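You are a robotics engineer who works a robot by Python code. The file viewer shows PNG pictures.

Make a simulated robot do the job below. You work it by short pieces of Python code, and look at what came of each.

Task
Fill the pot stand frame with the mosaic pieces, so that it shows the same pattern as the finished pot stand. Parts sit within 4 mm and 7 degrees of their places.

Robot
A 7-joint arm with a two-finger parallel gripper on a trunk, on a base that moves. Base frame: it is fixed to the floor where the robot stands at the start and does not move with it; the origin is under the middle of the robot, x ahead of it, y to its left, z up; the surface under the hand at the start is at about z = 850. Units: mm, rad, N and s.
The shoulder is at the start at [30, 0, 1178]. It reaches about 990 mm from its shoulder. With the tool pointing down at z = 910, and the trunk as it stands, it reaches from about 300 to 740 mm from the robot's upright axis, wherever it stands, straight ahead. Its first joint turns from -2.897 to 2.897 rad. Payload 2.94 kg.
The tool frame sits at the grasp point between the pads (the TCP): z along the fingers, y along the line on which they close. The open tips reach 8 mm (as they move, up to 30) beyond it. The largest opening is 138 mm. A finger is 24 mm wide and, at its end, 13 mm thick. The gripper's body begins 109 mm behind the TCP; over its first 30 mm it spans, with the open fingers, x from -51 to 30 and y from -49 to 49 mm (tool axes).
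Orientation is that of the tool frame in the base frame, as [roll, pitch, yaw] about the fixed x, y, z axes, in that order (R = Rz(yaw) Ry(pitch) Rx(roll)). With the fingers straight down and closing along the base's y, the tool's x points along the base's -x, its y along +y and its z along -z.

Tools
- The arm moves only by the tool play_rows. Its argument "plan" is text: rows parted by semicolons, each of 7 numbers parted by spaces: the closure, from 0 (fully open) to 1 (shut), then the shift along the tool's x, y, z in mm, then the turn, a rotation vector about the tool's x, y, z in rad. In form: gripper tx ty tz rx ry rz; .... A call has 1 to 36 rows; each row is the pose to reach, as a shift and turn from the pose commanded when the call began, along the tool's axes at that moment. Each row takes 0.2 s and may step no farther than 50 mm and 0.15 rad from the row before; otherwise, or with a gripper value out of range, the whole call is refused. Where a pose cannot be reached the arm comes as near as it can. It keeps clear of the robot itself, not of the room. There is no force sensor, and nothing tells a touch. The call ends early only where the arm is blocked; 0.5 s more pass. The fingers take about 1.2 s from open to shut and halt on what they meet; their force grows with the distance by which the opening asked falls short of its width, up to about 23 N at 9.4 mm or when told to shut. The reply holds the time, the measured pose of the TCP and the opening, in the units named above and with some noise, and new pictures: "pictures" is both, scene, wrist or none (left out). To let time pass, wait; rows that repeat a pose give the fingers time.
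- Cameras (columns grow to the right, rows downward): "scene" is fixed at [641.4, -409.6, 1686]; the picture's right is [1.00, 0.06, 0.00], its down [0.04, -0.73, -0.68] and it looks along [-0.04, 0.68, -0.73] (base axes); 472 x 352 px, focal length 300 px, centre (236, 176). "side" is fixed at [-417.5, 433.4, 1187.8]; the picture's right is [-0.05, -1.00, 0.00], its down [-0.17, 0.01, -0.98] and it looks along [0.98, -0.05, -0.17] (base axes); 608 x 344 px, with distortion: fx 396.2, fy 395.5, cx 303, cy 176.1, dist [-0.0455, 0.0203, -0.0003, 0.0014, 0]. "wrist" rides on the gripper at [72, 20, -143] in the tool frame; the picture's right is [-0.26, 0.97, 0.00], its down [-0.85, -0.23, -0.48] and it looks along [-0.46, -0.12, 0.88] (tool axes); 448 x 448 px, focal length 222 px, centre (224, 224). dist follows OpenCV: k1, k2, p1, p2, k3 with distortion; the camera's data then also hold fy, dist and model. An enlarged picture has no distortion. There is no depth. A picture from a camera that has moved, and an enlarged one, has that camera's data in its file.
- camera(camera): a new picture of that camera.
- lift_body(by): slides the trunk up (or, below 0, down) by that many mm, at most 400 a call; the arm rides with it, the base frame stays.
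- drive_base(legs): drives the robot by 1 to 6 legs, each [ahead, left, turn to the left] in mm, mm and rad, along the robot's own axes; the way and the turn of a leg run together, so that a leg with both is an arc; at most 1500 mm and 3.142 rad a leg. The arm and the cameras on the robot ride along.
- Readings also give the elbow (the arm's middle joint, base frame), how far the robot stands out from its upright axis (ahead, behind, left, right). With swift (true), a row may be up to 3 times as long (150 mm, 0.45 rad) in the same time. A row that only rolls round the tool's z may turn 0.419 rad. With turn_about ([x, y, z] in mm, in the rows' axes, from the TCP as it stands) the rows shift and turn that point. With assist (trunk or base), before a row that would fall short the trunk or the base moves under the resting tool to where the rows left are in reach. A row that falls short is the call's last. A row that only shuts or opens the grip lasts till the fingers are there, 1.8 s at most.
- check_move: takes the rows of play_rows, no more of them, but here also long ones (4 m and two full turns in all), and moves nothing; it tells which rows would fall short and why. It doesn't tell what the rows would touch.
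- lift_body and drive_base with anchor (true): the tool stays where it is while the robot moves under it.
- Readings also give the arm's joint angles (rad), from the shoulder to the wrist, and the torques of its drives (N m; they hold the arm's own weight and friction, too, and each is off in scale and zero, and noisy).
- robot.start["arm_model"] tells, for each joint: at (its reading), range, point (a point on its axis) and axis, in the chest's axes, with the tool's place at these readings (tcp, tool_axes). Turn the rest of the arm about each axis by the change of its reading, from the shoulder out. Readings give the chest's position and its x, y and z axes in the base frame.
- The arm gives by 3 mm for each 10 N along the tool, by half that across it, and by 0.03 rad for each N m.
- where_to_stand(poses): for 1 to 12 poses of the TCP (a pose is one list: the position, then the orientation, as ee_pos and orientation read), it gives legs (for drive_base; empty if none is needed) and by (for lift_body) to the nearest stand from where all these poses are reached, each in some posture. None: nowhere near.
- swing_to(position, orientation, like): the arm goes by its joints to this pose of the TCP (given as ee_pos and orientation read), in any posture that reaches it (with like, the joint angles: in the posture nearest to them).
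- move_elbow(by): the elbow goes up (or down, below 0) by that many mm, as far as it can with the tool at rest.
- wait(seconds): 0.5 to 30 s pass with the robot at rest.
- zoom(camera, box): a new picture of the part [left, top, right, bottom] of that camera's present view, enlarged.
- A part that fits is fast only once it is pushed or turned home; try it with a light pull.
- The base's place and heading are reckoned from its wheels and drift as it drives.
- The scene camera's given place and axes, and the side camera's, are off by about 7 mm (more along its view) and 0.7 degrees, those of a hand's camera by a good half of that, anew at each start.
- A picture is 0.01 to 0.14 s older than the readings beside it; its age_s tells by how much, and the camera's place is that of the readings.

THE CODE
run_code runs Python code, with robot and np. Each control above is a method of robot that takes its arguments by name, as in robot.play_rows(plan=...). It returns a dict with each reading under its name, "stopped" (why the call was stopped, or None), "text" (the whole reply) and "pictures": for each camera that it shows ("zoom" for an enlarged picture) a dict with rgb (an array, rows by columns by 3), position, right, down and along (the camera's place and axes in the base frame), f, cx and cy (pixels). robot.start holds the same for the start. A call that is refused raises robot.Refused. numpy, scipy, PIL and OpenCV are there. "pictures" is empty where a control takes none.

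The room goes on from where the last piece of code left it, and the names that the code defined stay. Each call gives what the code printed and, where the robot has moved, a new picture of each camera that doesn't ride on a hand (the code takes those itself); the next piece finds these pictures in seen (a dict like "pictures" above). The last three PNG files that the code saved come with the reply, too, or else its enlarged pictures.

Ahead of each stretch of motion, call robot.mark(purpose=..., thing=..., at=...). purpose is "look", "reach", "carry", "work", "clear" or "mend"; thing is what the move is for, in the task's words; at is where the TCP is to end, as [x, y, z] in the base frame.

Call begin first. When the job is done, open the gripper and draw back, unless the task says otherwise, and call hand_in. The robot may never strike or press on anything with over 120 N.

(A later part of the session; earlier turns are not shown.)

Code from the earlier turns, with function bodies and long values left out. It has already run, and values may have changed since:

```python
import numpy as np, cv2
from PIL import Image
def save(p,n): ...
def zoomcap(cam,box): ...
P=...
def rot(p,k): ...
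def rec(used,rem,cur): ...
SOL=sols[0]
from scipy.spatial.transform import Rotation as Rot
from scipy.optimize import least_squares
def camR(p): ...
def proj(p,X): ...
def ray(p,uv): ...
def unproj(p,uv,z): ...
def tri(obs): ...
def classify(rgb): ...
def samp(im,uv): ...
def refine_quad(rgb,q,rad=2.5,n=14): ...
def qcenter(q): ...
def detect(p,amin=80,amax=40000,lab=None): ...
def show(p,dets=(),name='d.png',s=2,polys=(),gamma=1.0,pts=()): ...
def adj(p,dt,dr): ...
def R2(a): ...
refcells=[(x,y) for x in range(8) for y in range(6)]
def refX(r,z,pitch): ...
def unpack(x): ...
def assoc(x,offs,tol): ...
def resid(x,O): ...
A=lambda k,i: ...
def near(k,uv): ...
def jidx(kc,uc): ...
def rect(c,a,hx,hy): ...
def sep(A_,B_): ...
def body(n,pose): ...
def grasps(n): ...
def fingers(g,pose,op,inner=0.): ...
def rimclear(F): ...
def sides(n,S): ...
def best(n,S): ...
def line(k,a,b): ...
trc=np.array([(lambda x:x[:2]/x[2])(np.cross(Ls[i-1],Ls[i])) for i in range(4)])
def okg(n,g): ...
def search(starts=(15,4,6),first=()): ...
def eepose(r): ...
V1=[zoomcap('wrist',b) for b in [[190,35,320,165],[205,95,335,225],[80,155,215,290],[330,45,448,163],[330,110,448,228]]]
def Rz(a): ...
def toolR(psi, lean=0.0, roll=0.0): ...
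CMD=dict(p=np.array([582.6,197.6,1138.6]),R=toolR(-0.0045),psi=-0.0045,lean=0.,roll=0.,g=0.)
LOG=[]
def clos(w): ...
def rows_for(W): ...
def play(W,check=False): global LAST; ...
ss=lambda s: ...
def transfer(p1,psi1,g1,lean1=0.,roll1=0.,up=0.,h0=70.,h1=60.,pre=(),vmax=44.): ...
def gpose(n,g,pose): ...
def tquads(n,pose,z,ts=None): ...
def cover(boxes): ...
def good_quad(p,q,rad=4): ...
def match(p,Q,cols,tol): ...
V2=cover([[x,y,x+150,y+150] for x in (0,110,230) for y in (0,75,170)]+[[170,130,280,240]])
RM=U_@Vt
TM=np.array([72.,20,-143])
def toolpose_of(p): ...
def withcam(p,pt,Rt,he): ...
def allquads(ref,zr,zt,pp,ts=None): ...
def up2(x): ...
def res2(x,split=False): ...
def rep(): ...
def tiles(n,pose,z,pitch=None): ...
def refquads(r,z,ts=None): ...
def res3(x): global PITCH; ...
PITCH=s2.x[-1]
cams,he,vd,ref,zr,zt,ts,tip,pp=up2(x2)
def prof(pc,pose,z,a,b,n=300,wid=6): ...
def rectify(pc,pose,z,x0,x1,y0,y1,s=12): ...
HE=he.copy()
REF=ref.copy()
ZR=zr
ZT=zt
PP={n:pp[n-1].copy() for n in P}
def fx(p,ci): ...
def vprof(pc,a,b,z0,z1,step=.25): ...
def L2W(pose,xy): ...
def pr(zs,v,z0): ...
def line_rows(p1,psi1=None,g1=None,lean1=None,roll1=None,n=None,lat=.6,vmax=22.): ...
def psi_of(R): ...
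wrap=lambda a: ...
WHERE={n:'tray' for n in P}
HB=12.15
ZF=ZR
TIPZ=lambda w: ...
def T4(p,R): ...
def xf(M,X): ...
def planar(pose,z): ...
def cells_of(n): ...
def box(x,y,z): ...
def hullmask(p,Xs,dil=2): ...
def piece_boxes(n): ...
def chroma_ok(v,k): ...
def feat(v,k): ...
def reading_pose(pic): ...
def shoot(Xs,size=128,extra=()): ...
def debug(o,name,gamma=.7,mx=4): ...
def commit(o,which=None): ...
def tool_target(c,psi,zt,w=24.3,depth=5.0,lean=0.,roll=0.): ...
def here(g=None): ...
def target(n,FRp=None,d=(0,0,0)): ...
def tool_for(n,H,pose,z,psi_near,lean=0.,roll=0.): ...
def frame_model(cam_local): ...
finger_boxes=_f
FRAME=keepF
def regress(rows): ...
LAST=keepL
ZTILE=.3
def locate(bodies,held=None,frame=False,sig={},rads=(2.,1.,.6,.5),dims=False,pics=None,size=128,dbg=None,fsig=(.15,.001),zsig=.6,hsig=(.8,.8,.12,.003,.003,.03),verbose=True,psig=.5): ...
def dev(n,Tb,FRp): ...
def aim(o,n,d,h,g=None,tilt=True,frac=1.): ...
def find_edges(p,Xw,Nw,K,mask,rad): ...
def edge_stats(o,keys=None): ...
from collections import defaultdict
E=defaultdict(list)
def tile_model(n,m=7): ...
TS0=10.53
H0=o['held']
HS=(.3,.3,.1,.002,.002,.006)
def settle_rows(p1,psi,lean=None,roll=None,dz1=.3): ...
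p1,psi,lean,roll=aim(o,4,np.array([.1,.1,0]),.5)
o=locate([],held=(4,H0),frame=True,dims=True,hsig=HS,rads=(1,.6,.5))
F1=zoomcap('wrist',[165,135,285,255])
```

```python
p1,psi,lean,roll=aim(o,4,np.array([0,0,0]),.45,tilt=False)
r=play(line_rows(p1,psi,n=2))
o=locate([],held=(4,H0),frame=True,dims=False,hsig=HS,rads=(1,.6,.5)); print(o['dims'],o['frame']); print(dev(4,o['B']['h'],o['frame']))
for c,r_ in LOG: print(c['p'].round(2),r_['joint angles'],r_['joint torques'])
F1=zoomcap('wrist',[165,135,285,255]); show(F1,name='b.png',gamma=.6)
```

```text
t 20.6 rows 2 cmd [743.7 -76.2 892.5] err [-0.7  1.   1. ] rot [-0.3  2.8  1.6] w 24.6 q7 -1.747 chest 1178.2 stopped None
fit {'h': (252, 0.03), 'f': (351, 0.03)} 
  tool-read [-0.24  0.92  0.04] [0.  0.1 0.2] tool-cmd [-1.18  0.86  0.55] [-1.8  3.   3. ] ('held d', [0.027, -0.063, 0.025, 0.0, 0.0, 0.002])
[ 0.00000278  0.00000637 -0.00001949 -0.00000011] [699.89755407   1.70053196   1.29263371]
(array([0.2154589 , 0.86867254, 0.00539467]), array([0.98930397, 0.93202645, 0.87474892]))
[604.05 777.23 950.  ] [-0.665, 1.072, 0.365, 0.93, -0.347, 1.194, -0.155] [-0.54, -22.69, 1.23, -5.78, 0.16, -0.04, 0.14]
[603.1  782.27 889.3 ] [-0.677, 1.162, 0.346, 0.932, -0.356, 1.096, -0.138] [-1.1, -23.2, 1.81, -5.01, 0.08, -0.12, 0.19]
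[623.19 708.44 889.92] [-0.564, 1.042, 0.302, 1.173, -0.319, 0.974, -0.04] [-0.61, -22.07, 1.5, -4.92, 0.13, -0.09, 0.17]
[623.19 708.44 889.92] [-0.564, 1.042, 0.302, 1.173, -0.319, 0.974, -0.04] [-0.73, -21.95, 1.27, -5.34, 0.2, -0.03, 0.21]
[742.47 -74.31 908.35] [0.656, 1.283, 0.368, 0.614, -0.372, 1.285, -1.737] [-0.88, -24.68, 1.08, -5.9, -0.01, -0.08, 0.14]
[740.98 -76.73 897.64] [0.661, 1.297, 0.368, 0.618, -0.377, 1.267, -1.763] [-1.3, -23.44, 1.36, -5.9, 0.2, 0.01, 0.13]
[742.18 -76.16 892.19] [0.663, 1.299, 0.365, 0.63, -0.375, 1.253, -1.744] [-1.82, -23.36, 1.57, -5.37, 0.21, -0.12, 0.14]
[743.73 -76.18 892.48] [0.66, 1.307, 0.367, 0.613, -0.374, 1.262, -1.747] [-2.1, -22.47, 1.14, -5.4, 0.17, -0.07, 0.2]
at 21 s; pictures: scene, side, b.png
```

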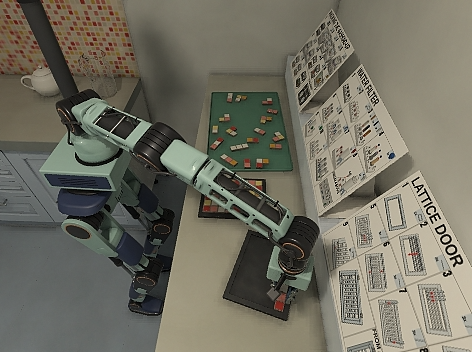

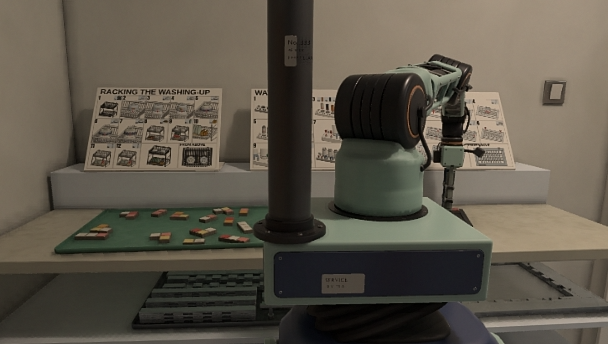

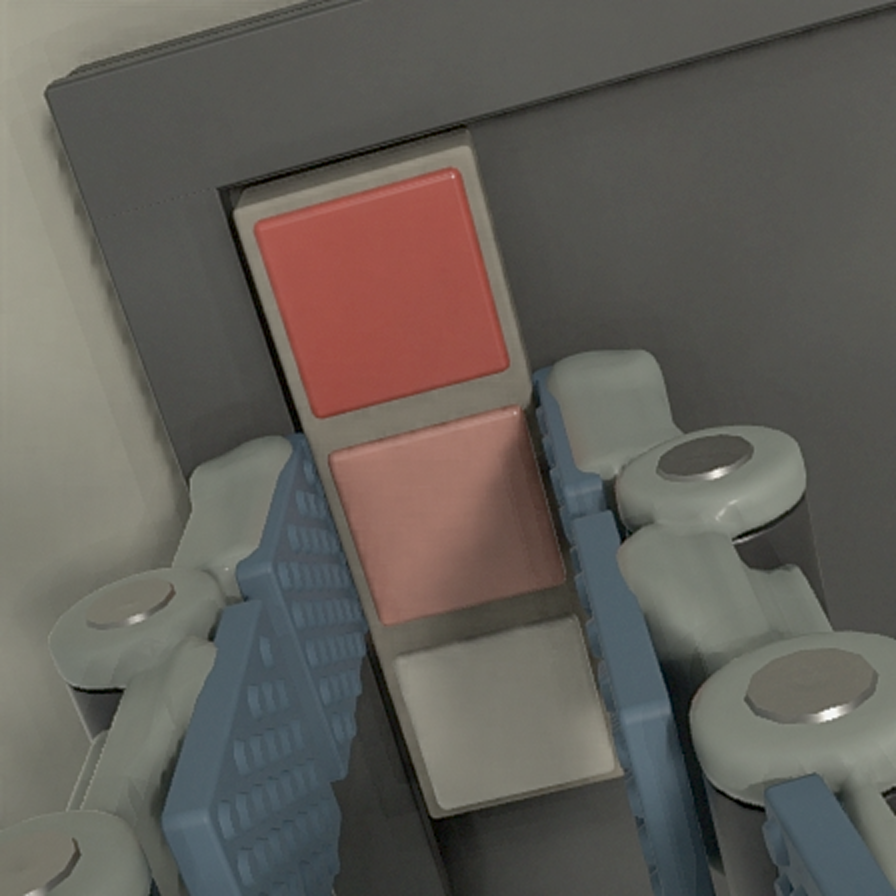

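```python
STAND=np.array([120.3,293.])
def rt_axes(p=None):
    p=CMD['p'] if p is None else p; e=(p[:2]-STAND)/np.linalg.norm(p[:2]-STAND); return np.array([e,[-e[1],e[0]]])
print(CMD)
p1,psi,lean,roll=aim(o,4,np.array([-.75,-.75,0]),.35,tilt=False)
p1[:2]+=rt_axes().T@[.25,-.7]
r=play(line_rows(p1,psi,n=3,lat=1))
o=locate([],held=(4,H0),frame=True,dims=False,hsig=HS,rads=(1,.6,.5)); print(o['frame']); print(dev(4,o['B']['h'],o['frame']))
F1=zoomcap('wrist',[165,135,285,255]); show(F1,name='b.png',gamma=.6)
```

```text
{'p': array([743.72512233, -76.1767994 , 892.47831197]), 'R': array([[-0.26945141, -0.96301399,  0.        ],
       [-0.96301399,  0.26945141,  0.        ],
       [ 0.        ,  0.        , -1.        ]]), 'psi': np.float64(1.2979729991450903), 'lean': np.float64(0.0), 'roll': np.float64(0.0), 'g': 0.8768115942028986}
t 21.3 rows 3 cmd [744.9 -78.3 892. ] err [-0.1  3.1  1.6] rot [1.  3.5 0. ] w 24.6 q7 -1.747 chest 1177.4 stopped None
fit {'h': (251, 0.03), 'f': (344, 0.03)} 
  tool-read [-0.61 -0.32 -0.54] [-0.   0.8  0.3] tool-cmd [-0.84  2.36  1.13] [0.4 4.2 1.4] ('held d', [0.023, -0.075, 0.02, -0.0, 0.0, 0.002])
[699.93113135   1.8125713    1.29293151]
(array([-0.047279  , -0.64533221, -0.0021531 ]), array([1.09320804, 0.99010937, 0.8870107 ]))
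at 21 s; pictures: scene, side, b.png
```

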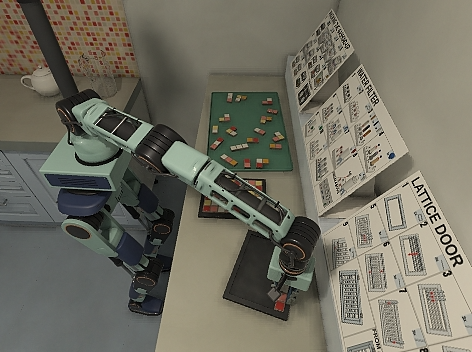

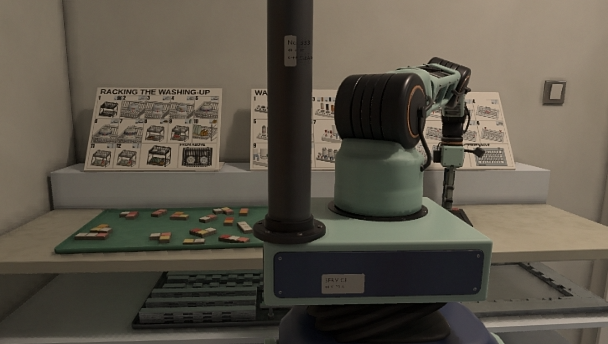

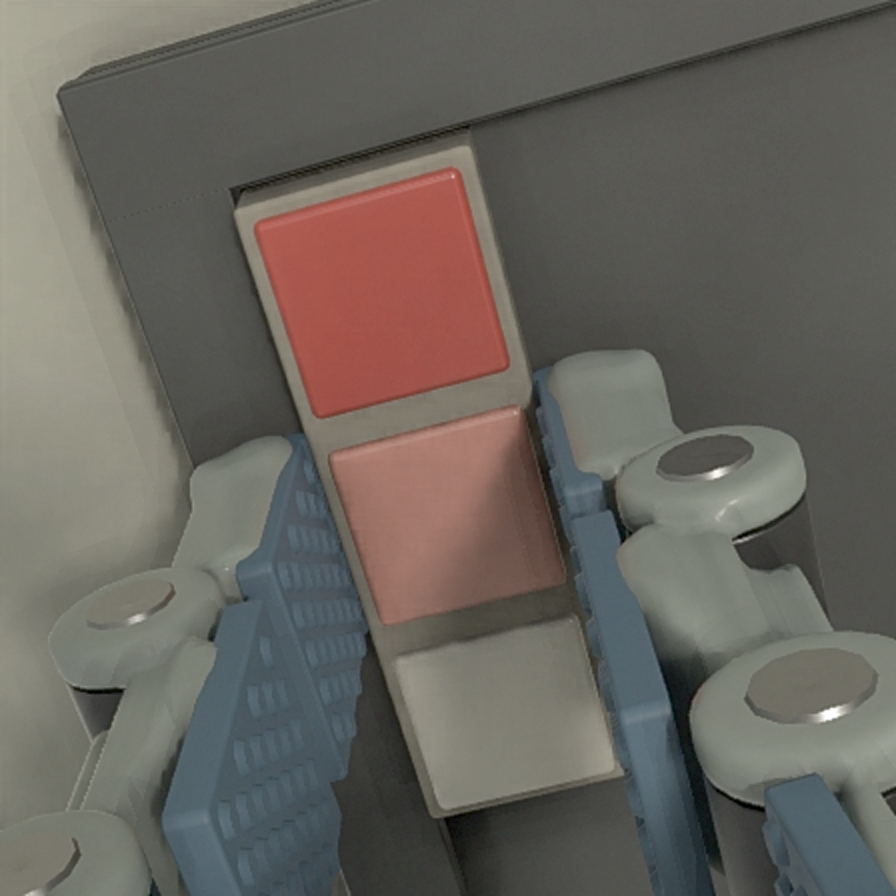

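```python
TIPZ=lambda w: 27.9-(86-np.sqrt(86**2-(w/2-13)**2))
PLAN={}
def gspec(n,cell,pax):
    """grip given in pattern cells -> piece-local centre, axis, width"""
    k,cs=SOL[n]; c=R2(-k*np.pi/2)@(np.array(cell,float)-cs[0])*PITCH; ax=('xy'.index(pax)+k)%2
    C=cells_of(n)[0]; m=np.abs(C[:,1-ax]-c[1-ax])<13; span=C[m][:,ax]
    assert abs((span.max()+span.min())/2-c[ax])<.5
    return dict(c=c,ax=ax,w=span.max()-span.min()+24.3)
def psis(n,g):
    out=[]
    for f in (0,np.pi):
        ct,pt=gpose(n,g,target(n)); cp,pp_=gpose(n,g,PP[n]); pt+=f; pp_+=f
        at=np.arctan2(*(ct-STAND)[::-1]); ap=np.arctan2(*(cp-STAND)[::-1])
        pt=at+.1-wrap(at+.1-pt); pp_=ap+.17-wrap(ap+.17-pp_)
        out.append((pp_,pt)); print(f"  {n} pick psi {np.degrees(pp_):.0f} q7 {ap+.17-pp_:.2f} r {np.linalg.norm(cp-STAND):.0f} camx {(np.r_[cp,0]+toolR(pp_)@TM)[0]:.0f} | place psi {np.degrees(pt):.0f} q7 {at+.1-pt:.2f} r {np.linalg.norm(ct-STAND):.0f} camx {(np.r_[ct,0]+toolR(pt)@TM)[0]:.0f}")
    return out
def pick_clear(n,g,op):
    F=fingers(g,PP[n],op); others=[m for m in P if m!=n and WHERE[m]=='tray']
    d=[(min(sep(f,b) for f in F for b in body(m,PP[m])),m) for m in others]
    return (round(min(d)[0],1),min(d)[1]) if d else None, round(rimclear(F),1)
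trc=trc+[0,6.]
def release_and_go(n,wopen,nxt,g,psi,op=5.,hov=32.,lean=0.,roll=0.,p_hover=None):
    Tb=o['B']['h']; PP[n]=np.r_[Tb[:2,3],np.arctan2(Tb[1,0],Tb[0,0])]; WHERE[n]='frame'
    robot.mark(purpose='clear',thing=NAME[n],at=(CMD['p']+[0,0,14]).round(1).tolist())
    play([here(clos(wopen))])
NAME={1:'white-white-pink',2:'yellow-orange-white',3:'red-pink-white corner',4:'white-pink-red',5:'pink-pink',6:'pink-yellow-white',7:'pink-orange-yellow',8:'yellow-white',9:'yellow-red-white',10:'white-pink',11:'yellow-white-pink',12:'red-white-pink bar',13:'orange-red',14:'all-white',15:'orange-pink',16:'white-pink-orange',17:'red-pink',18:'white-orange-red'}
NAME={n:v+' mosaic piece' for n,v in NAME.items()}
def release(n,o,wopen):
    Tb=o['B']['h']; PP[n]=np.r_[Tb[:2,3],np.arctan2(Tb[1,0],Tb[0,0])]; WHERE[n]='frame'; FRAME['pose']=o['frame'].copy()
    robot.mark(purpose='clear',thing=NAME[n],at=CMD['p'].round(1).tolist())
    play([here(clos(wopen))])
    o2=locate([m for m in P if WHERE[m]=='frame'],frame=True,sig={n:(.8,.02)},rads=(1.5,1,.6,.5))
    commit(o2); FRAME['pose']=o2['frame'].copy(); status(); return o2
def status():
    print('  placed:',' '.join(f"{m}:({d[0]:.1f},{d[1]:.1f},{np.degrees(d[2]):.1f})" for m in P if WHERE[m]=='frame' for d in [dev(m,planar(PP[m],ZF),FRAME['pose'])[0]]),'frame',FRAME['pose'].round(3))
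def go_hover(n,g,psi,op=5.,hov=30.,lean=0.,roll=0.,up=14,p=None):
    c,_=gpose(n,g,PP[n]); p=tool_target(c,psi,ZT,g['w'],5.,lean,roll) if p is None else p
    robot.mark(purpose='reach',thing=NAME[n],at=p.round(1).tolist())
    return play(transfer(p+[0,0,hov],psi,clos(g['w']+2*op),lean,roll,up=up,h0=55,h1=45),check=True)
o2=release(4,o,30)
F1=zoomcap('wrist',[165,135,285,255]); show(F1,name='b.png',gamma=.6)
g=gspec(9,(0,1.5),'y'); ps=psis(9,g); print(g,pick_clear(9,g,5))
gx=gspec(9,(.5,1.14),'x'); psis(9,gx)
```

```text
t 22.0 rows 1 cmd [744.9 -78.3 892. ] err [-0.8  0.1  2.1] rot [ 0.5 -1.8  3. ] w 30.0 q7 -1.751 chest 1177.4 stopped None
fit {4: (130, 0.1), 'f': (365, 0.03)} 
  tool-read [ 0.06  0.35 -0.73] [-0.9  1.7 -0.5] tool-cmd [0.   0.13 0.76] [ 0.1 -0.6  1.6] 
  placed: 4:(0.4,-0.7,-0.2) frame [699.919   1.767   1.293]
  9 pick psi -39 q7 1.54 r 558 camx 506 | place psi 74 q7 -1.78 r 695 camx 661
  9 pick psi 141 q7 -1.60 r 558 camx 594 | place psi -106 q7 1.36 r 695 camx 739
{'c': array([ 0.        , 12.60827522]), 'ax': 1, 'w': np.float64(49.51655044536245)} ((np.float64(21.4), 8), np.float64(57.6))
  9 pick psi -129 q7 3.08 r 552 camx 615 | place psi -16 q7 -0.18 r 700 camx 648
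  9 pick psi 51 q7 -0.06 r 552 camx 493 | place psi -196 q7 2.96 r 700 camx 776
at 22 s; pictures: scene, side, b.png
```

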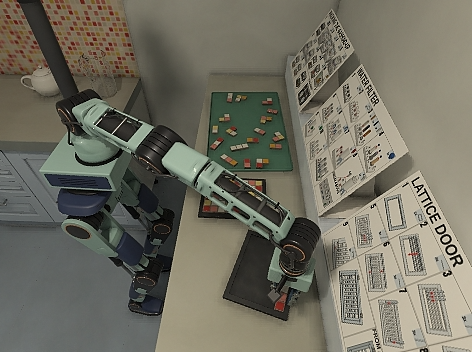

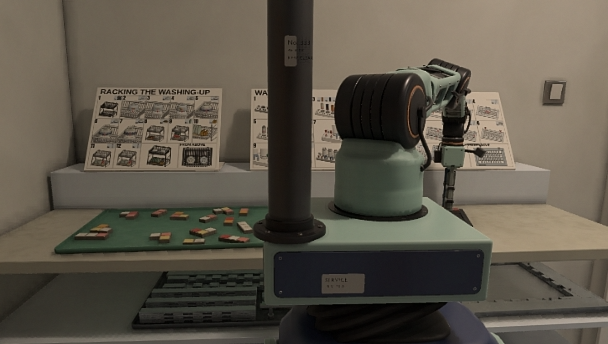

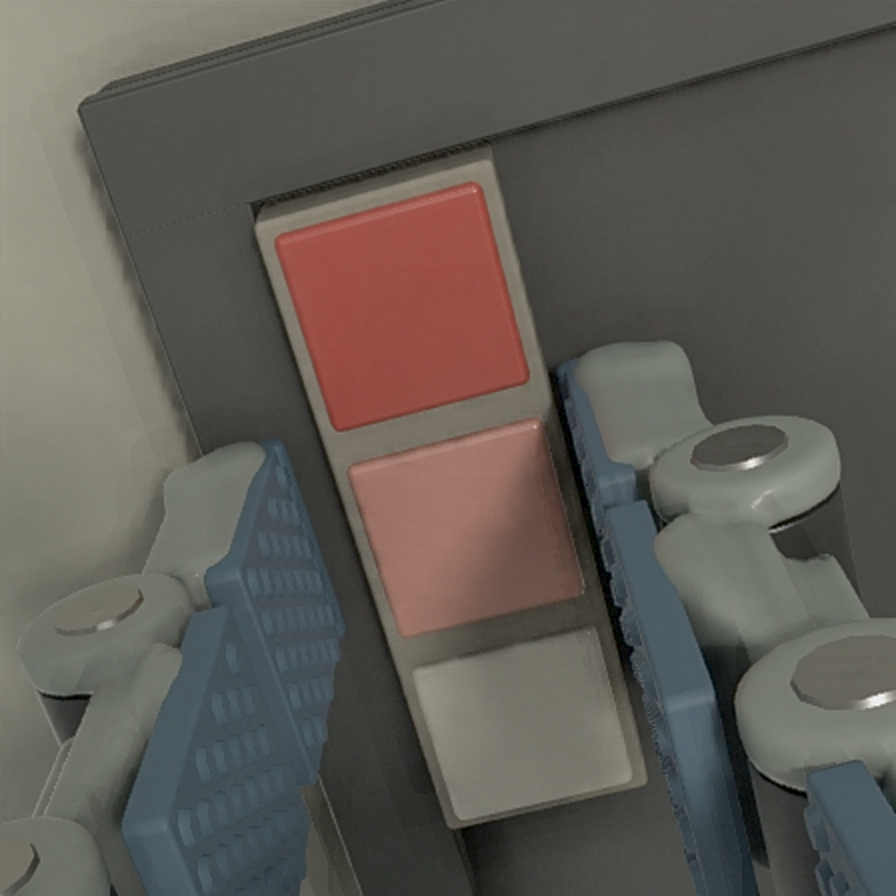

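```python
Hs=np.linalg.inv(o2['T'])@o2['B'][4]; print(Hs[:3,3])
WHERE[4]='x'
o3=locate([],held=(4,Hs),frame=True,pics=o2['pics'],hsig=(1,1,1.5,.001,.001,.01),rads=(1,.6,.5)); print(dev(4,o3['B']['h'],o3['frame']))
WHERE[4]='frame'
E=defaultdict(list)
for k,s_,r_,x_,n_ in edge_stats(o3): E[(str(k),int(n_[0]),int(n_[1]),round(x_[0]/25))].append((s_,r_))
for k,v in E.items(): print(k,len(v),np.median(v,0).round(2))
# depth of the rim: profile down the inner wall that faces the camera
Tf=o2['B']['f']
for p in o2['pics']:
    pc=withcam(p,o2['T'][:3,3],o2['T'][:3,:3],HE)
    for nm,a_,b_ in [('y+',(-60,FRAME['b']),(-30,FRAME['b'])),('y+b',(-90,FRAME['b']),(-65,FRAME['b'])),('x+',(FRAME['a'],-65),(FRAME['a'],-45))]:
        A_=xf(Tf,np.array([[*a_,0],[*b_,0]])); uv=proj(pc,np.vstack([A_,A_-[0,0,7]]))
        if uv.min()>3 and uv.max()<445:
            zs,v=vprof(pc,A_[0,:2],A_[1,:2],Tf[2,3]-6.5,Tf[2,3]+1.1); print(nm,' '.join(f"{z-Tf[2,3]:.2f}:{a[0]:.0f}" for z,a in zip(zs,v)))
Image.fromarray(o2['pics'][0]['rgb']).save('a.png')
```

```text
[-27.11303206   1.34385883  22.87680338]
fit {'h': (206, 0.05), 'f': (363, 0.03)} 
  tool-read [ 0.01  0.34 -0.57] [-1.3  0.5 -0.4] tool-cmd [-0.05  0.11  0.92] [-0.3 -1.9  1.7] ('held d', [0.629, -0.211, 1.287, -0.0, 0.0, 0.001])
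(array([-0.21654099, -0.45583815, -0.00197697]), array([1.44525209, 1.44102452, 1.43679696]))
('W', 1, 0, 0) 16 [ 0.52 -0.11]
('W', 0, 1, 0) 22 [-0.16  0.08]
('B', 0, 1, 0) 18 [-0.17  0.01]
('W', -1, 0, 0) 22 [-0.65  0.06]
('P', 1, 0, 1) 11 [0.37 0.21]
('P', 0, 1, 1) 20 [-0.16 -0.05]
('B', 0, 1, 1) 16 [-0.17 -0.07]
('P', -1, 0, 1) 22 [-0.5   0.01]
('P', 0, -1, 1) 6 [ 0.03 -0.09]
('R', 1, 0, 2) 11 [0.22 0.07]
('R', 0, 1, 2) 11 [-0.16  0.04]
('B', 0, 1, 2) 9 [-0.17  0.02]
('R', -1, 0, 2) 11 [-0.34  0.03]
('R', 0, -1, 2) 11 [ 0.03 -0.05]
x+ -6.50:7 -6.25:6 -6.00:6 -5.75:6 -5.50:5 -5.25:4 -5.00:4 -4.75:4 -4.50:4 -4.25:4 -4.00:3 -3.75:3 -3.50:3 -3.25:3 -3.00:3 -2.75:3 -2.50:3 -2.25:4 -2.00:4 -1.75:4 -1.50:4 -1.25:4 -1.00:4 -0.75:4 -0.50:4 -0.25:4 0.00:7 0.25:14 0.50:19 0.75:17 1.00:17
y+ -6.50:29 -6.25:23 -6.00:17 -5.75:13 -5.50:10 -5.25:8 -5.00:5 -4.75:4 -4.50:3 -4.25:4 -4.00:4 -3.75:4 -3.50:5 -3.25:5 -3.00:5 -2.75:6 -2.50:6 -2.25:7 -2.00:7 -1.75:7 -1.50:8 -1.25:9 -1.00:9 -0.75:10 -0.50:10 -0.25:13 0.00:21 0.25:34 0.50:43 0.75:46 1.00:46
y+b -6.50:33 -6.25:26 -6.00:19 -5.75:15 -5.50:11 -5.25:7 -5.00:5 -4.75:3 -4.50:3 -4.25:3 -4.00:4 -3.75:5 -3.50:5 -3.25:5 -3.00:5 -2.75:6 -2.50:6 -2.25:7 -2.00:7 -1.75:8 -1.50:8 -1.25:9 -1.00:10 -0.75:10 -0.50:11 -0.25:14 0.00:23 0.25:36 0.50:47 0.75:51 1.00:49
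x+ -6.50:9 -6.25:9 -6.00:8 -5.75:8 -5.50:7 -5.25:6 -5.00:6 -4.75:5 -4.50:5 -4.25:5 -4.00:5 -3.75:4 -3.50:4 -3.25:4 -3.00:4 -2.75:5 -2.50:5 -2.25:5 -2.00:5 -1.75:5 -1.50:5 -1.25:5 -1.00:6 -0.75:6 -0.50:6 -0.25:6 0.00:9 0.25:17 0.50:23 0.75:22 1.00:21
at 22 s; pictures: a.png
```

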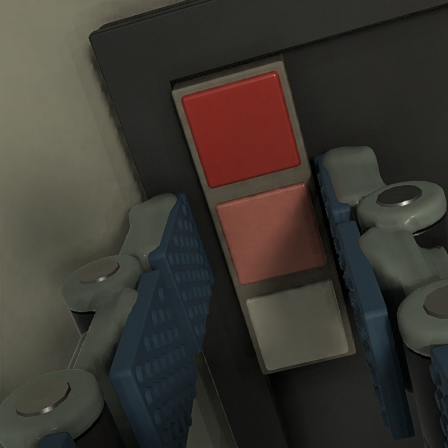

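```python
VIEWS=[]
def keep(o,tag): o['tag']=tag; o['where']=dict(WHERE); VIEWS.append(o); return o
keep(o2,'rel4')
psi=ps[0][0]; PSI_PLACE=ps[0][1]
r=go_hover(9,g,psi)
def near_tray(n,R=135): 
    c=tiles(n,PP[n],0).mean(0)[:2]; return [m for m in P if WHERE[m]=='tray' and np.linalg.norm(tiles(m,PP[m],0).mean(0)[:2]-c)<R]
o=keep(locate(near_tray(9,190),dbg='a.png',sig={m:(.8,.01) for m in P}),'hov9')
F2=zoomcap('side',[410,180,512,238]); show(F2,name='b.png',gamma=.6)
F3=zoomcap('scene',[240,275,319,334]); show(F3,name='c.png',gamma=.6)
```

```text
t 27.0 rows 23 cmd [549.9 648.5 918. ] err [-0.8  0.3  0.4] rot [ 2.5 -5.8 -2.1] w 59.6 q7 1.408 chest 1176.5 stopped None
fit {9: (126, 0.09), 12: (71, 0.17), 14: (75, 0.13), 8: (115, 0.14), 13: (31, 0.13), 6: (125, 0.05), 7: (80, 0.06)} 
  tool-read [ 0.41 -0.17 -0.63] [ 0.2  1.5 -0.2] tool-cmd [-0.41 -0.07 -0.05] [ 2.3 -3.2 -1.2]
at 27 s; pictures: scene, side, a.png, b.png, c.png
```

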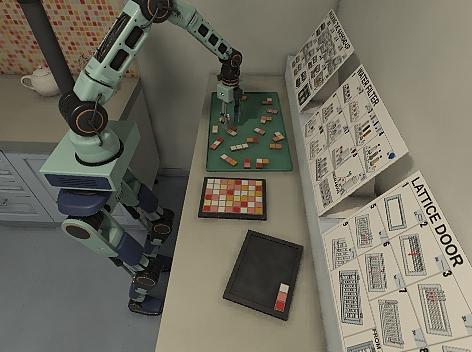

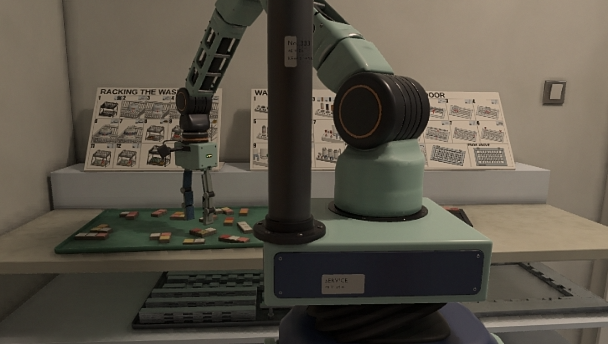

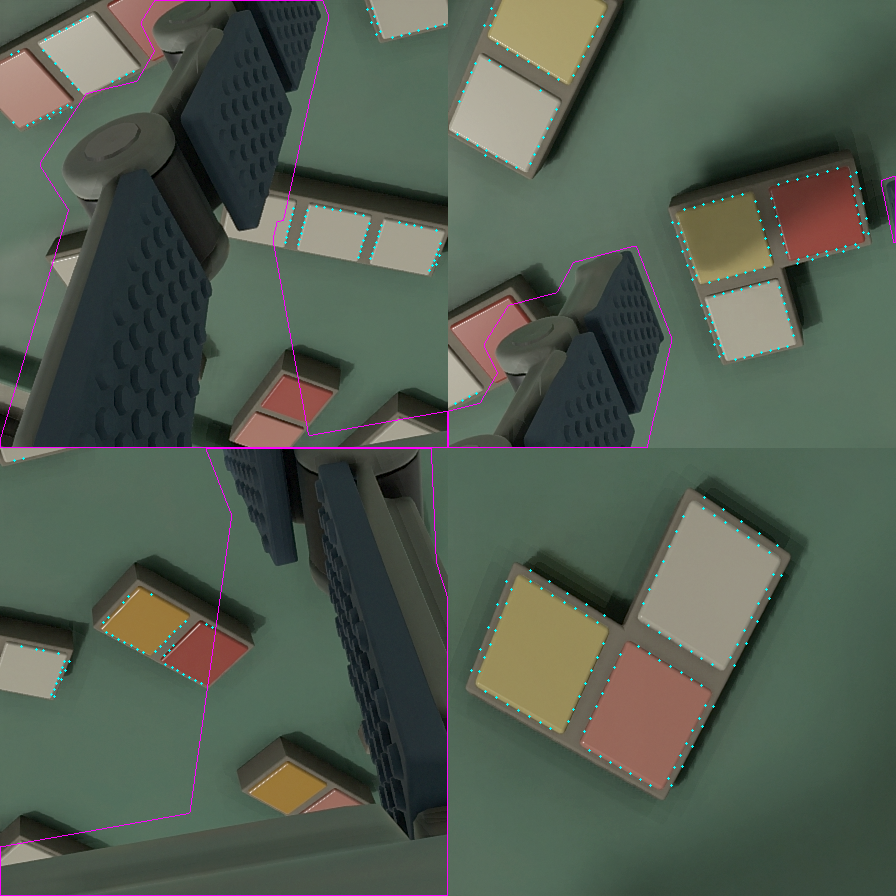

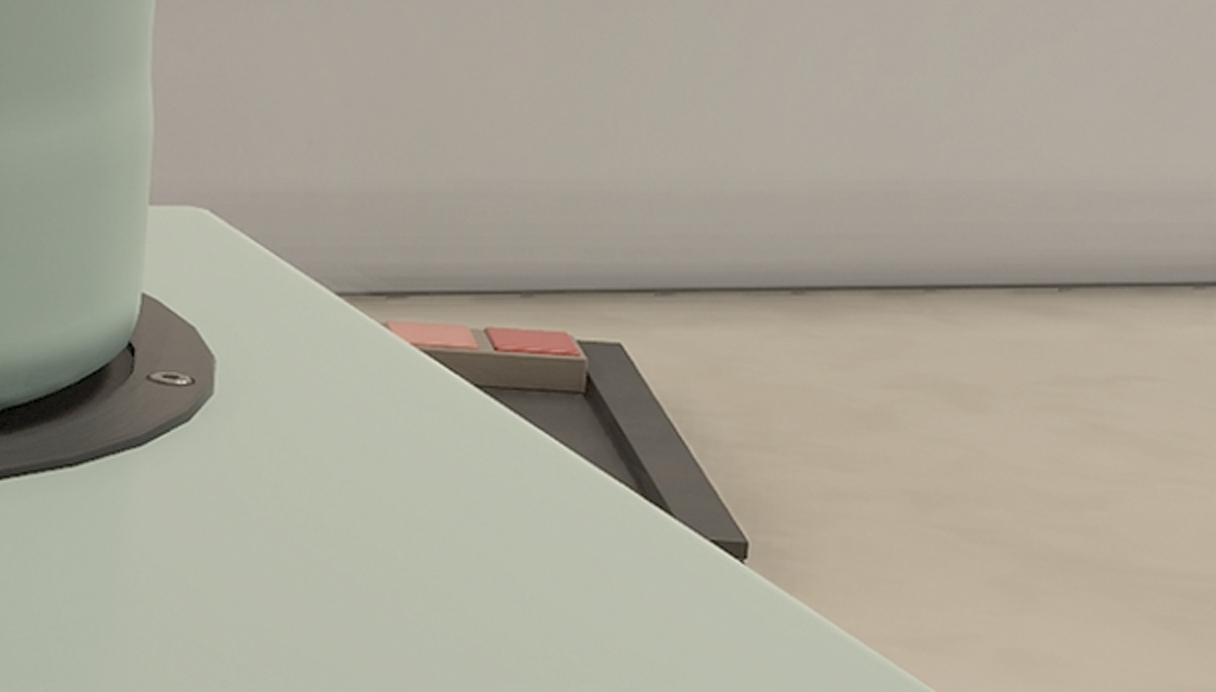

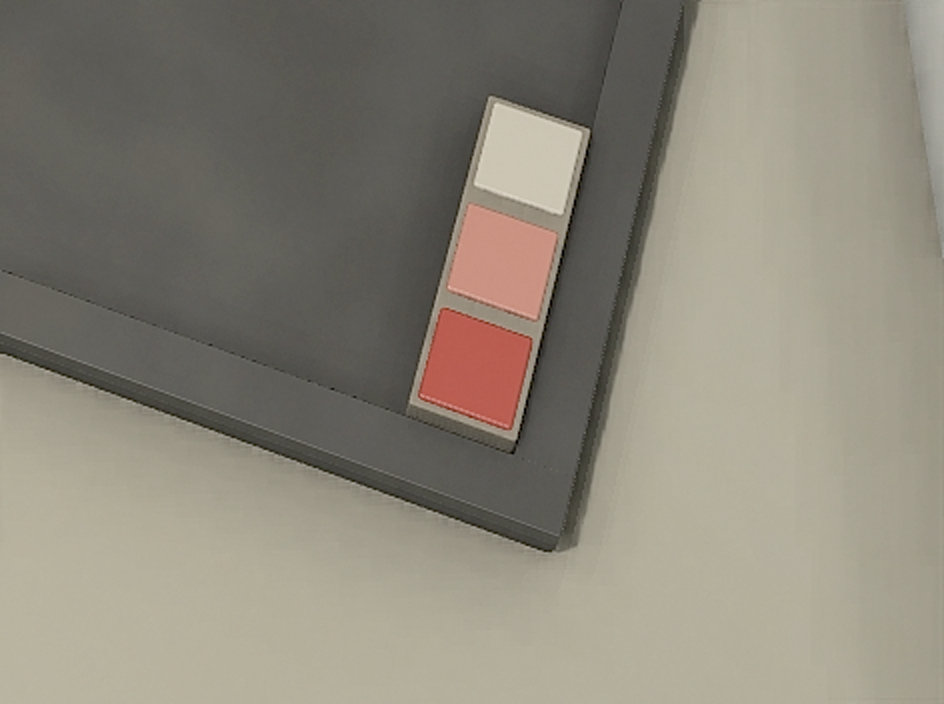

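```python
def rows_of(o):
    out={}
    for pi,k,i,uv,nr in o['obs']:
        if k=='h': continue
        p=o['pics'][pi]; rc=np.c_[(uv[:,0]-p['cx'])/p['f'],(uv[:,1]-p['cy'])/p['f'],np.ones(len(uv))]
        if k=='f':
            X,N,K,D=o['FM']; d=np.c_[rc,np.zeros((len(i),2)),N[i,:2],2+D[i,2]]
        else:
            X,N,K=tile_model(k,3 if k=='ref' else 7); hs=np.where(K=='B',12.02,TS0); cell=np.round((X[:,:2]-N[:,:2]*hs[:,None])/PITCH*(2 if k=='ref' else 1))/(2 if k=='ref' else 1)
            if k=='ref': C=(np.array(refcells)-[3.5,2.5]); cell=np.repeat(C,12,0)
            d=np.c_[rc,cell[i],N[i,:2],(K[i]=='B')*1.]
        out.setdefault(k,[]).append(d)
    return {k:np.vstack(v) for k,v in out.items()}
def keep(o,tag):
    o['tag']=tag; o['where']=dict(WHERE)
    if 'f' in o['B']:
        pt,Rt=o['read']; o['FM']=frame_model(xf(np.linalg.inv(o['B']['f']),(pt+Rt@TM)[None])[0])
    o['rows']=rows_of(o); VIEWS.append(o); return o
hov9=o; VIEWS.clear(); keepL=LAST; keep4=PP[4].copy(); W4=dict(WHERE)
def fake(p,R,w): return dict(ee_pos=p,orientation=Rot.from_matrix(R).as_euler('xyz'),gripper_width=w)
WHERE[4]='tray'; PP[4]=pp[3].copy()
LAST=fake([583.0,197.9,1138.5],toolR(-.004),137.8); _f=finger_boxes
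finger_boxes=lambda w:[box([-14,14],[s*68,s*92],[-50,10]) for s in (-1,1)]
keep(locate(['ref',16,17,18,14,15,13],frame=True,pics=V1,fsig=(1,.005),sig={m:(.8,.01) for m in P}),'V1'); finger_boxes=_f
LAST=LOG[0][1]; keep(locate([4,6,7,10,1,2,13,9,11],pics=V2,sig={m:(.8,.01) for m in P}),'V2')
WHERE.update(W4); PP[4]=keep4
LAST=LOG[8][1]; keep(locate([4],frame=True,pics=o2['pics'],rads=(1,.6,.5)),'rel4')
LAST=keepL; keep(hov9,'hov9')
def bigBA(views,fixp={},scene=True):
    names=['he%d'%i for i in range(6)]+['pitch','dpr','ts','hb','zt','zf','zr','ld','a','b','lip','fs']
    g0=np.r_[HE,PITCH,0,TS0,12.02,ZT,ZF,ZR,5.3,FRAME['a'],FRAME['b'],FRAME['lip'],0]
    gp=np.r_[np.zeros(6),25.1,0,10.5,12.02,ZT,ZF,ZR,5.3,101,76,13.5,0]; gs=np.r_[[2.5]*3,[.004]*3,1,1e-3,.5,.5,5,5,5,.25,2,2,1,1e-5]
    for k,v in fixp.items(): gs[names.index(k)]=v
    keys={}; init=[]
    def key(vi,k):
        o=views[vi]
        kk=k if k in('ref','f') else (k,'tray',k==4 and o['tag']=='V2') if o['where'][k]=='tray' else (k,'frame',vi)
        if kk not in keys: keys[kk]=len(keys); Tb=o['B'][k]; init.append(np.r_[Tb[:2,3],np.arctan2(Tb[1,0],Tb[0,0])])
        return keys[kk]
    items=[(vi,k,key(vi,k),d) for vi,o in enumerate(views) for k,d in o['rows'].items() if len(d)>=20]
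    nv=len(views); ng=len(g0); x0=np.r_[g0,np.zeros(6*nv),np.ravel(init)]
    def res(x,parts=False):
        G=dict(zip(names,x[:ng])); he=x[:6]; vd=x[ng:ng+6*nv].reshape(nv,6); bp=x[ng+6*nv:].reshape(-1,3); r=[]; Rm=RM@Rot.from_rotvec(he[3:]).as_matrix().T; cams=[]
        for o,d in zip(views,vd):
            Rt=Rot.from_rotvec(d[3:]).as_matrix()@o['read'][1]; cams.append((o['read'][0]+d[:3]+Rt@(TM+he[:3]),Rm@Rt.T))
        for vi,k,bi,d in items:
            C,Rc=cams[vi]; z=G['zr'] if k=='ref' else G['zf']-G['ld'] if k=='f' else G['zt'] if views[vi]['where'][k]=='tray' else G['zf']
            Rb=Rz(bp[bi,2]); c=(C-np.r_[bp[bi,:2],z])@Rb; dr=(d[:,:3]*[1+G['fs'],1+G['fs'],1])@Rc@Rb; N=d[:,5:7]; kind=d[:,7]
            sl=(dr[:,:2]*N).sum(1)/dr[:,2]; ze=0 if k=='f' else np.where(sl>0,-ZTILE,.07)
            X=c[:2]+dr[:,:2]*((ze-c[2])/dr[:,2])[:,None]
            if k=='f': e=(X*N).sum(1)-np.abs(N)@[G['a'],G['b']]-(kind==3)*G['lip']
            else: e=((X-d[:,3:5]*(G['pitch']+(G['dpr'] if k=='ref' else 0)))*N).sum(1)-np.where(kind==1,G['hb'],G['ts'])
            r.append(e)
        if parts: return [(views[vi]['tag'],k,len(e),round(1.48*np.median(np.abs(e)),2)) for (vi,k,_,_),e in zip(items,r)]
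        e=np.concatenate(r); e=np.sign(e)*np.sqrt(np.log1p((e/.12)**2))*.12/.2
        return np.r_[e,(x[:ng]-gp)/gs,(vd/[.45,.45,.45,.0015,.0015,.0015]).ravel(),(bp-init).ravel()/np.tile([5,5,.1],len(init)),(G['zf']-G['zr'])/.7]
    s=least_squares(res,x0,method='lm',x_scale='jac'); x=s.x; sd=np.sqrt(np.diag(np.linalg.inv(s.jac.T@s.jac)))
    print(' '.join(f"{n}={v:.4f}±{e:.3f}" for n,v,e in zip(names,x,sd)),'cost',round(s.cost,1))
    for o,d in zip(views,x[ng:ng+6*nv].reshape(nv,6)): print('  ',o['tag'],d[:3].round(2),(d[3:]*1e3).round(1))
    return dict(zip(names,x[:ng])),{k:x[ng+6*nv+3*i:ng+6*nv+3*i+3] for k,i in keys.items()},res(x,True)
G_,B_,pr_=bigBA(VIEWS); print(pr_)
G2,_,_=bigBA(VIEWS,dict(dpr=.5))
G2,_,_=bigBA(VIEWS,dict(fs=.01))
```

```text
fit {'ref': (895, 0.08), 'f': (378, 0.19), 16: (89, 0.09), 17: (132, 0.07), 18: (77, 0.08), 14: (107, 0.07), 13: (20, 0.06), 15: (49, 0.11)} 
  tool-read [0.34 0.14 0.4 ] [-0.7  0.6  0. ] tool-cmd [  33.01 -450.77  220.49] [ -0.8   1.3 672.3] 
fit {10: (152, 0.07), 13: (50, 0.19), 9: (60, 0.09), 11: (49, 0.08), 7: (302, 0.05), 6: (179, 0.05), 4: (351, 0.05), 1: (144, 0.12), 2: (42, 0.07)} 
  tool-read [ 0.02  0.07 -0.37] [-1.2  0.9 -0.4] tool-cmd [ 54.97 128.8   30.9 ] [  -4.9    6.4 1805.9] 
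fit {4: (110, 0.09), 'f': (354, 0.03)} 
  tool-read [-0.2  -1.06 -0.64] [-0.8  0.4  1. ] tool-cmd [ 195.03 -726.6   -25.49] [   1.     0.1 1970.6] 
he0=-3.1717±0.376 he1=-2.0376±0.376 he2=0.4770±1.896 he3=-0.0028±0.001 he4=0.0008±0.001 he5=0.0002±0.001 pitch=25.2420±0.023 dpr=0.0001±0.001 ts=10.5142±0.010 hb=11.9401±0.021 zt=866.8201±1.905 zf=871.1656±1.915 zr=869.8957±1.913 ld=5.5547±0.217 a=101.1508±0.111 b=76.0448±0.085 lip=13.4322±0.025 fs=0.0000±0.000 cost 319.9
   V1 [ 0.38 -0.04  0.36] [ 1.1 -0.5  0.6]
   V2 [ 0.09 -0.23  0.16] [-0.3 -0.1 -0.6]
   rel4 [-0.25  0.13 -0.32] [ 0.3 -0.4  0.7]
   hov9 [-0.2   0.01 -0.21] [ 0.5  0.8 -0.7]
[('V1', 'ref', 895, np.float64(0.07)), ('V1', 'f', 378, np.float64(0.18)), ('V1', 16, 89, np.float64(0.11)), ('V1', 17, 132, np.float64(0.09)), ('V1', 18, 77, np.float64(0.07)), ('V1', 14, 107, np.float64(0.09)), ('V1', 13, 20, np.float64(0.08)), ('V1', 15, 49, np.float64(0.1)), ('V2', 10, 152, np.float64(0.08)), ('V2', 13, 50, np.float64(0.21)), ('V2', 9, 60, np.float64(0.08)), ('V2', 11, 49, np.float64(0.07)), ('V2', 7, 302, np.float64(0.05)), ('V2', 6, 179, np.float64(0.05)), ('V2', 4, 351, np.float64(0.06)), ('V2', 1, 144, np.float64(0.11)), ('V2', 2, 42, np.float64(0.06)), ('rel4', 4, 110, np.float64(0.07)), ('rel4', 'f', 354, np.float64(0.03)), ('hov9', 9, 126, np.float64(0.1)), ('hov9', 12, 71, np.float64(0.11)), ('hov9', 14, 75, np.float64(0.13)), ('hov9', 8, 115, np.float64(0.12)), ('hov9', 13, 31, np.float64(0.11)), ('hov9', 6, 125, np.float64(0.06)), ('hov9', 7, 80, np.float64(0.06))]
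he0=-3.1509±0.376 he1=-2.0219±0.376 he2=0.4014±1.897 he3=-0.0028±0.001 he4=0.0009±0.001 he5=0.0002±0.001 pitch=25.2247±0.024 dpr=0.0516±0.024 ts=10.5173±0.010 hb=11.9390±0.021 zt=866.9919±1.907 zf=871.1282±1.916 zr=869.4667±1.925 ld=5.5699±0.218 a=101.1801±0.112 b=76.0656±0.086 lip=13.4367±0.025 fs=0.0000±0.000 cost 318.3
   V1 [0.36 0.01 0.37] [ 1.1 -0.5  0.6]
   V2 [ 0.1  -0.22  0.19] [-0.4 -0.1 -0.6]
   rel4 [-0.24  0.11 -0.41] [ 0.3 -0.3  0.7]
   hov9 [-0.2  -0.03 -0.17] [ 0.4  0.8 -0.7]
he0=-3.2166±0.396 he1=-2.0365±0.376 he2=0.5068±1.898 he3=-0.0028±0.001 he4=0.0009±0.001 he5=0.0002±0.001 pitch=25.2407±0.023 dpr=0.0001±0.001 ts=10.5135±0.010 hb=11.9396±0.021 zt=866.8560±1.908 zf=871.2055±1.919 zr=869.9457±1.918 ld=5.5598±0.218 a=101.1556±0.112 b=76.0501±0.087 lip=13.4335±0.025 fs=0.0003±0.001 cost 319.9
   V1 [ 0.39 -0.04  0.32] [ 1.1 -0.6  0.6]
   V2 [ 0.1  -0.22  0.16] [-0.3 -0.1 -0.5]
   rel4 [-0.26  0.12 -0.3 ] [ 0.3 -0.4  0.7]
   hov9 [-0.21  0.01 -0.2 ] [ 0.5  0.8 -0.7]
at 27 s; pictures: none, as the robot has not moved
```

```python
import types
LD=5.3
def _patch():
    global locate
    c=locate.__code__; locate=types.FunctionType(c.replace(co_consts=tuple(LD if (isinstance(k,float) and abs(k-_patch.old)<1e-9) else k for k in c.co_consts)),globals(),'locate',locate.__defaults__)
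def set_ld(v):
    global locate,LD
    def sub(c): return c.replace(co_consts=tuple(sub(k) if isinstance(k,types.CodeType) else (float(v) if isinstance(k,float) and abs(k-LD)<1e-9 else k) for k in c.co_consts))
    locate=types.FunctionType(sub(locate.__code__),globals(),'locate',locate.__defaults__); LD=float(v)
def adopt(G,B):
    global HE,PITCH,TS0,ZT,ZF,ZR,REF
    HE=np.array([G['he%d'%i] for i in range(6)]); PITCH=G['pitch']; TS0=G['ts']; ZT=G['zt']; ZF=G['zf']; ZR=G['zr']; set_ld(G['ld'])
    FRAME.update(a=G['a'],b=G['b'],lip=G['lip'],pose=B['f'].copy()); REF=B['ref'].copy()
    for k,v in B.items():
        if isinstance(k,tuple) and k[1]==WHERE[k[0]] and k[2] is not True: PP[k[0]]=v.copy()
old={n:PP[n].copy() for n in P}; adopt(G_,B_); print({n:(PP[n]-old[n]).round(2).tolist() for n in P}); status()
def survey(n,tag,R=150,dbg=None):
    o=keep(locate(near_tray(n,R),dbg=dbg,sig={**{m:(.6,.01) for m in P},n:(1.,.02)}),tag); d=o['poses'][n]-PP[n]
    assert o['st'].get(n,(0,9))[0]>40 and o['st'][n][1]<.2, 'piece not found where expected'
    commit(o); return o
def descend(n,g,o,depth,op=5.,dz=0.):
    c,psi=gpose(n,g,PP[n]); psi=CMD['psi']+wrap(2*(psi-CMD['psi']))/2
    err=o['T'][:3,3]-CMD['p']; dpsi=wrap(psi_of(o['T'][:3,:3])-CMD['psi'])
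    des=tool_target(c,psi,ZT,g['w'],depth,CMD['lean'],CMD['roll'])
    return play(line_rows(des-err+[0,0,dz],psi-dpsi*.5,clos(g['w']+2*op),n=4))
def ingrip(n,g,o):
    H=np.linalg.inv(o['T'])@o['B'][n]; c=xf(H,np.r_[g['c'],0][None])[0]; e=H[:3,g['ax']]
    print(f"  grip point in tool {c.round(2)} depth {TIPZ(g['w'])-c[2]:.2f} skew {np.degrees(e[0]/e[1]):.1f}"); return H,c
g=gspec(9,(0,1.5),'y')
o=survey(9,'hov9b'); VIEWS.pop()
descend(9,g,o,4.8)
o=survey(9,'low9',dbg='a.png'); H,c=ingrip(9,g,o)
F2=zoomcap('side',[150,195,252,253]); show(F2,name='b.png',gamma=.7)
```

```text
{1: [-0.74, 0.37, 0.01], 2: [-0.41, 0.36, 0.0], 3: [0.0, 0.0, 0.0], 4: [-0.67, 1.71, 0.0], 5: [0.0, 0.0, 0.0], 6: [-0.1, 0.41, 6.28], 7: [0.04, 0.73, 0.0], 8: [0.18, 0.44, -0.0], 9: [0.07, 0.62, 0.0], 10: [0.01, 0.69, 0.0], 11: [0.02, 0.78, 0.01], 12: [0.25, 0.8, 0.01], 13: [-0.49, 0.71, -0.0], 14: [-0.05, 0.97, 0.0], 15: [-0.13, 1.14, 0.0], 16: [0.07, 0.92, -0.0], 17: [0.1, 1.08, 0.0], 18: [-0.06, 1.16, 0.0]}
  placed: 4:(0.5,-0.4,-0.1) frame [699.408   3.311   1.294]
fit {9: (165, 0.12), 13: (71, 0.12), 14: (105, 0.07), 8: (84, 0.16), 12: (34, 0.15), 6: (109, 0.07)} 
  tool-read [-0.23  0.19 -0.11] [ 0.1  1.1 -0.4] tool-cmd [-1.05  0.29  0.47] [ 2.2 -3.6 -1.4] 
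t 28.0 rows 4 cmd [551.1 649.  888.6] err [ 0.7 -0.2  0.5] rot [ 2.5 -5.8 -3.8] w 59.6 q7 1.401 chest 1176.5 stopped None
fit {9: (105, 0.16), 13: (29, 0.02), 14: (65, 0.11), 8: (63, 0.12), 12: (26, 0.18), 10: (5, 0.04), 6: (109, 0.06)} 
  tool-read [-0.1  -0.79  1.13] [-0.5  0.8  0.4] tool-cmd [ 0.38 -0.81  1.07] [ 2.  -3.3 -3.1] 
  grip point in tool [ 1.98  0.09 22.89] depth 4.20 skew 0.0
at 28 s; pictures: scene, side, a.png, b.png
```

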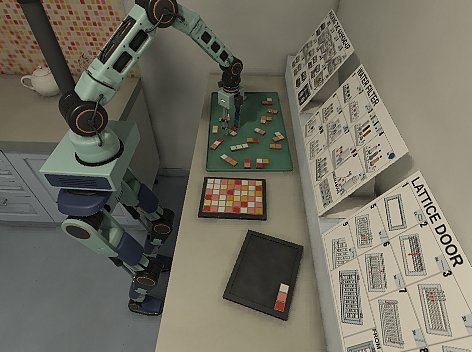

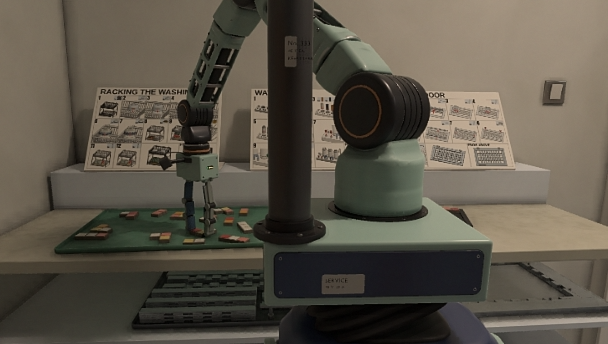

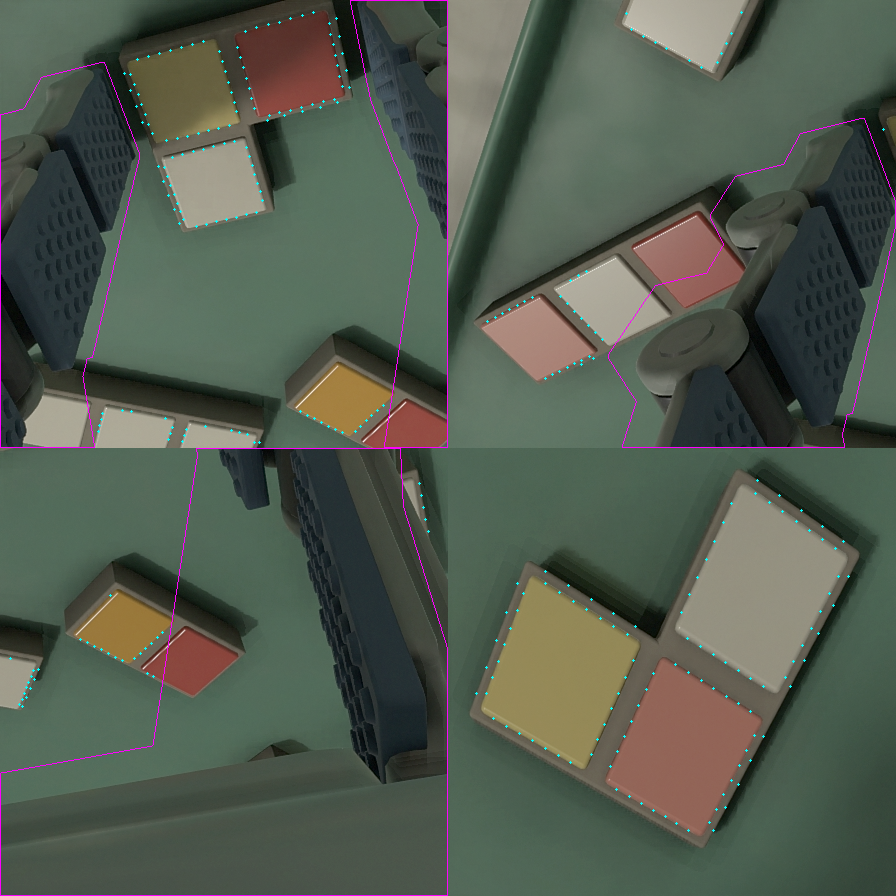

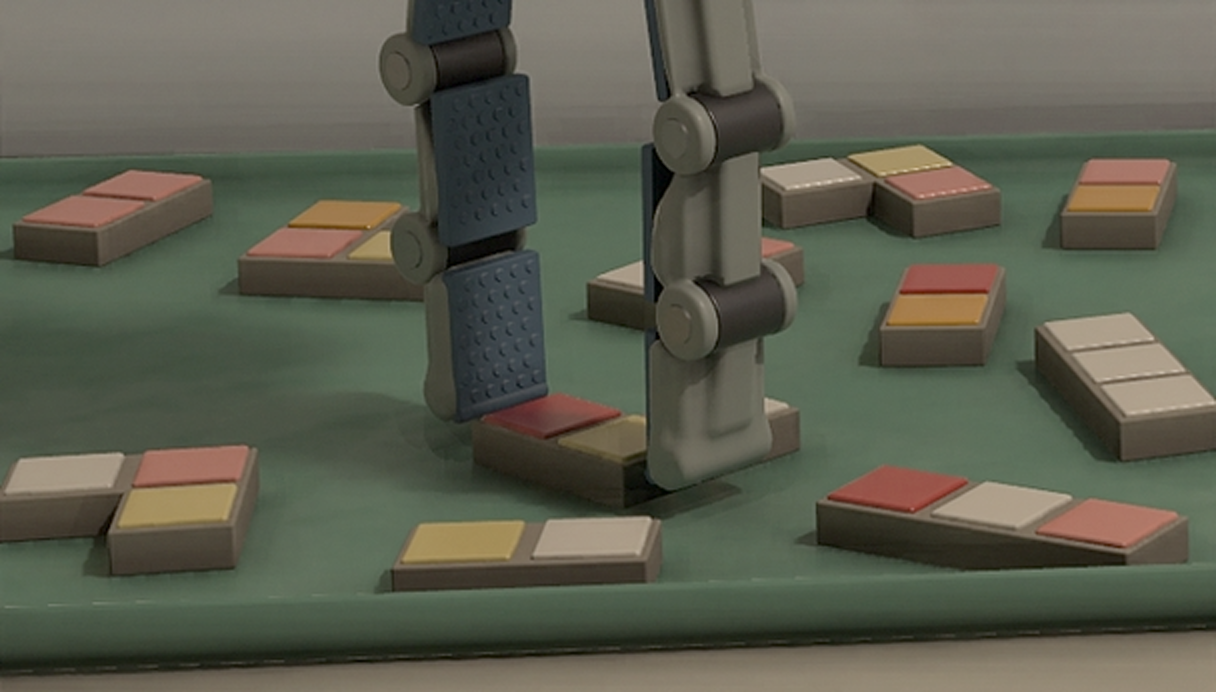

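```python
F1=zoomcap('wrist',[160,150,300,290]); F3=zoomcap('scene',[200,100,279,159])
def cam_fix(p,ci,anchor):
    """fixed camera, nudged so that the given piece projects where it is seen"""
    return fx(p,ci)
w_=LAST['gripper_width']; tipX=xf(o['T'],np.array([[sx*12,sy*w_/2,TIPZ(w_)] for sx in (-1,1) for sy in (-1,1)]))
cor=lambda n: [np.c_[b,np.full(4,ZT-.35)] for b in [rect(c[:2],PP[n][2],12.1,12.1) for c in tiles(n,PP[n],0)]]
pc=withcam(F1,o['T'][:3,3],o['T'][:3,:3],HE)
show(F1,name='a.png',gamma=.6,pts=proj(pc,tipX),polys=[proj(pc,q) for q in cor(9)])
def crop(p,x0,y0,w,h,s):
    q=dict(p); q['rgb']=p['rgb'][y0:y0+h,x0:x0+w].copy(); q['cx']=p['cx']-x0; q['cy']=p['cy']-y0; return q
pc=crop(fx(F2,1),190,150,230,120,1); show(pc,name='b.png',s=5,gamma=.6,pts=proj(pc,tipX),polys=[proj(pc,q) for q in cor(9)])
pc=crop(fx(F3,0),110,120,170,140,1); show(pc,name='c.png',s=6,gamma=.6,pts=proj(pc,tipX),polys=[proj(pc,q) for q in cor(9)])
```

```text
at 28 s; pictures: a.png, b.png, c.png
```

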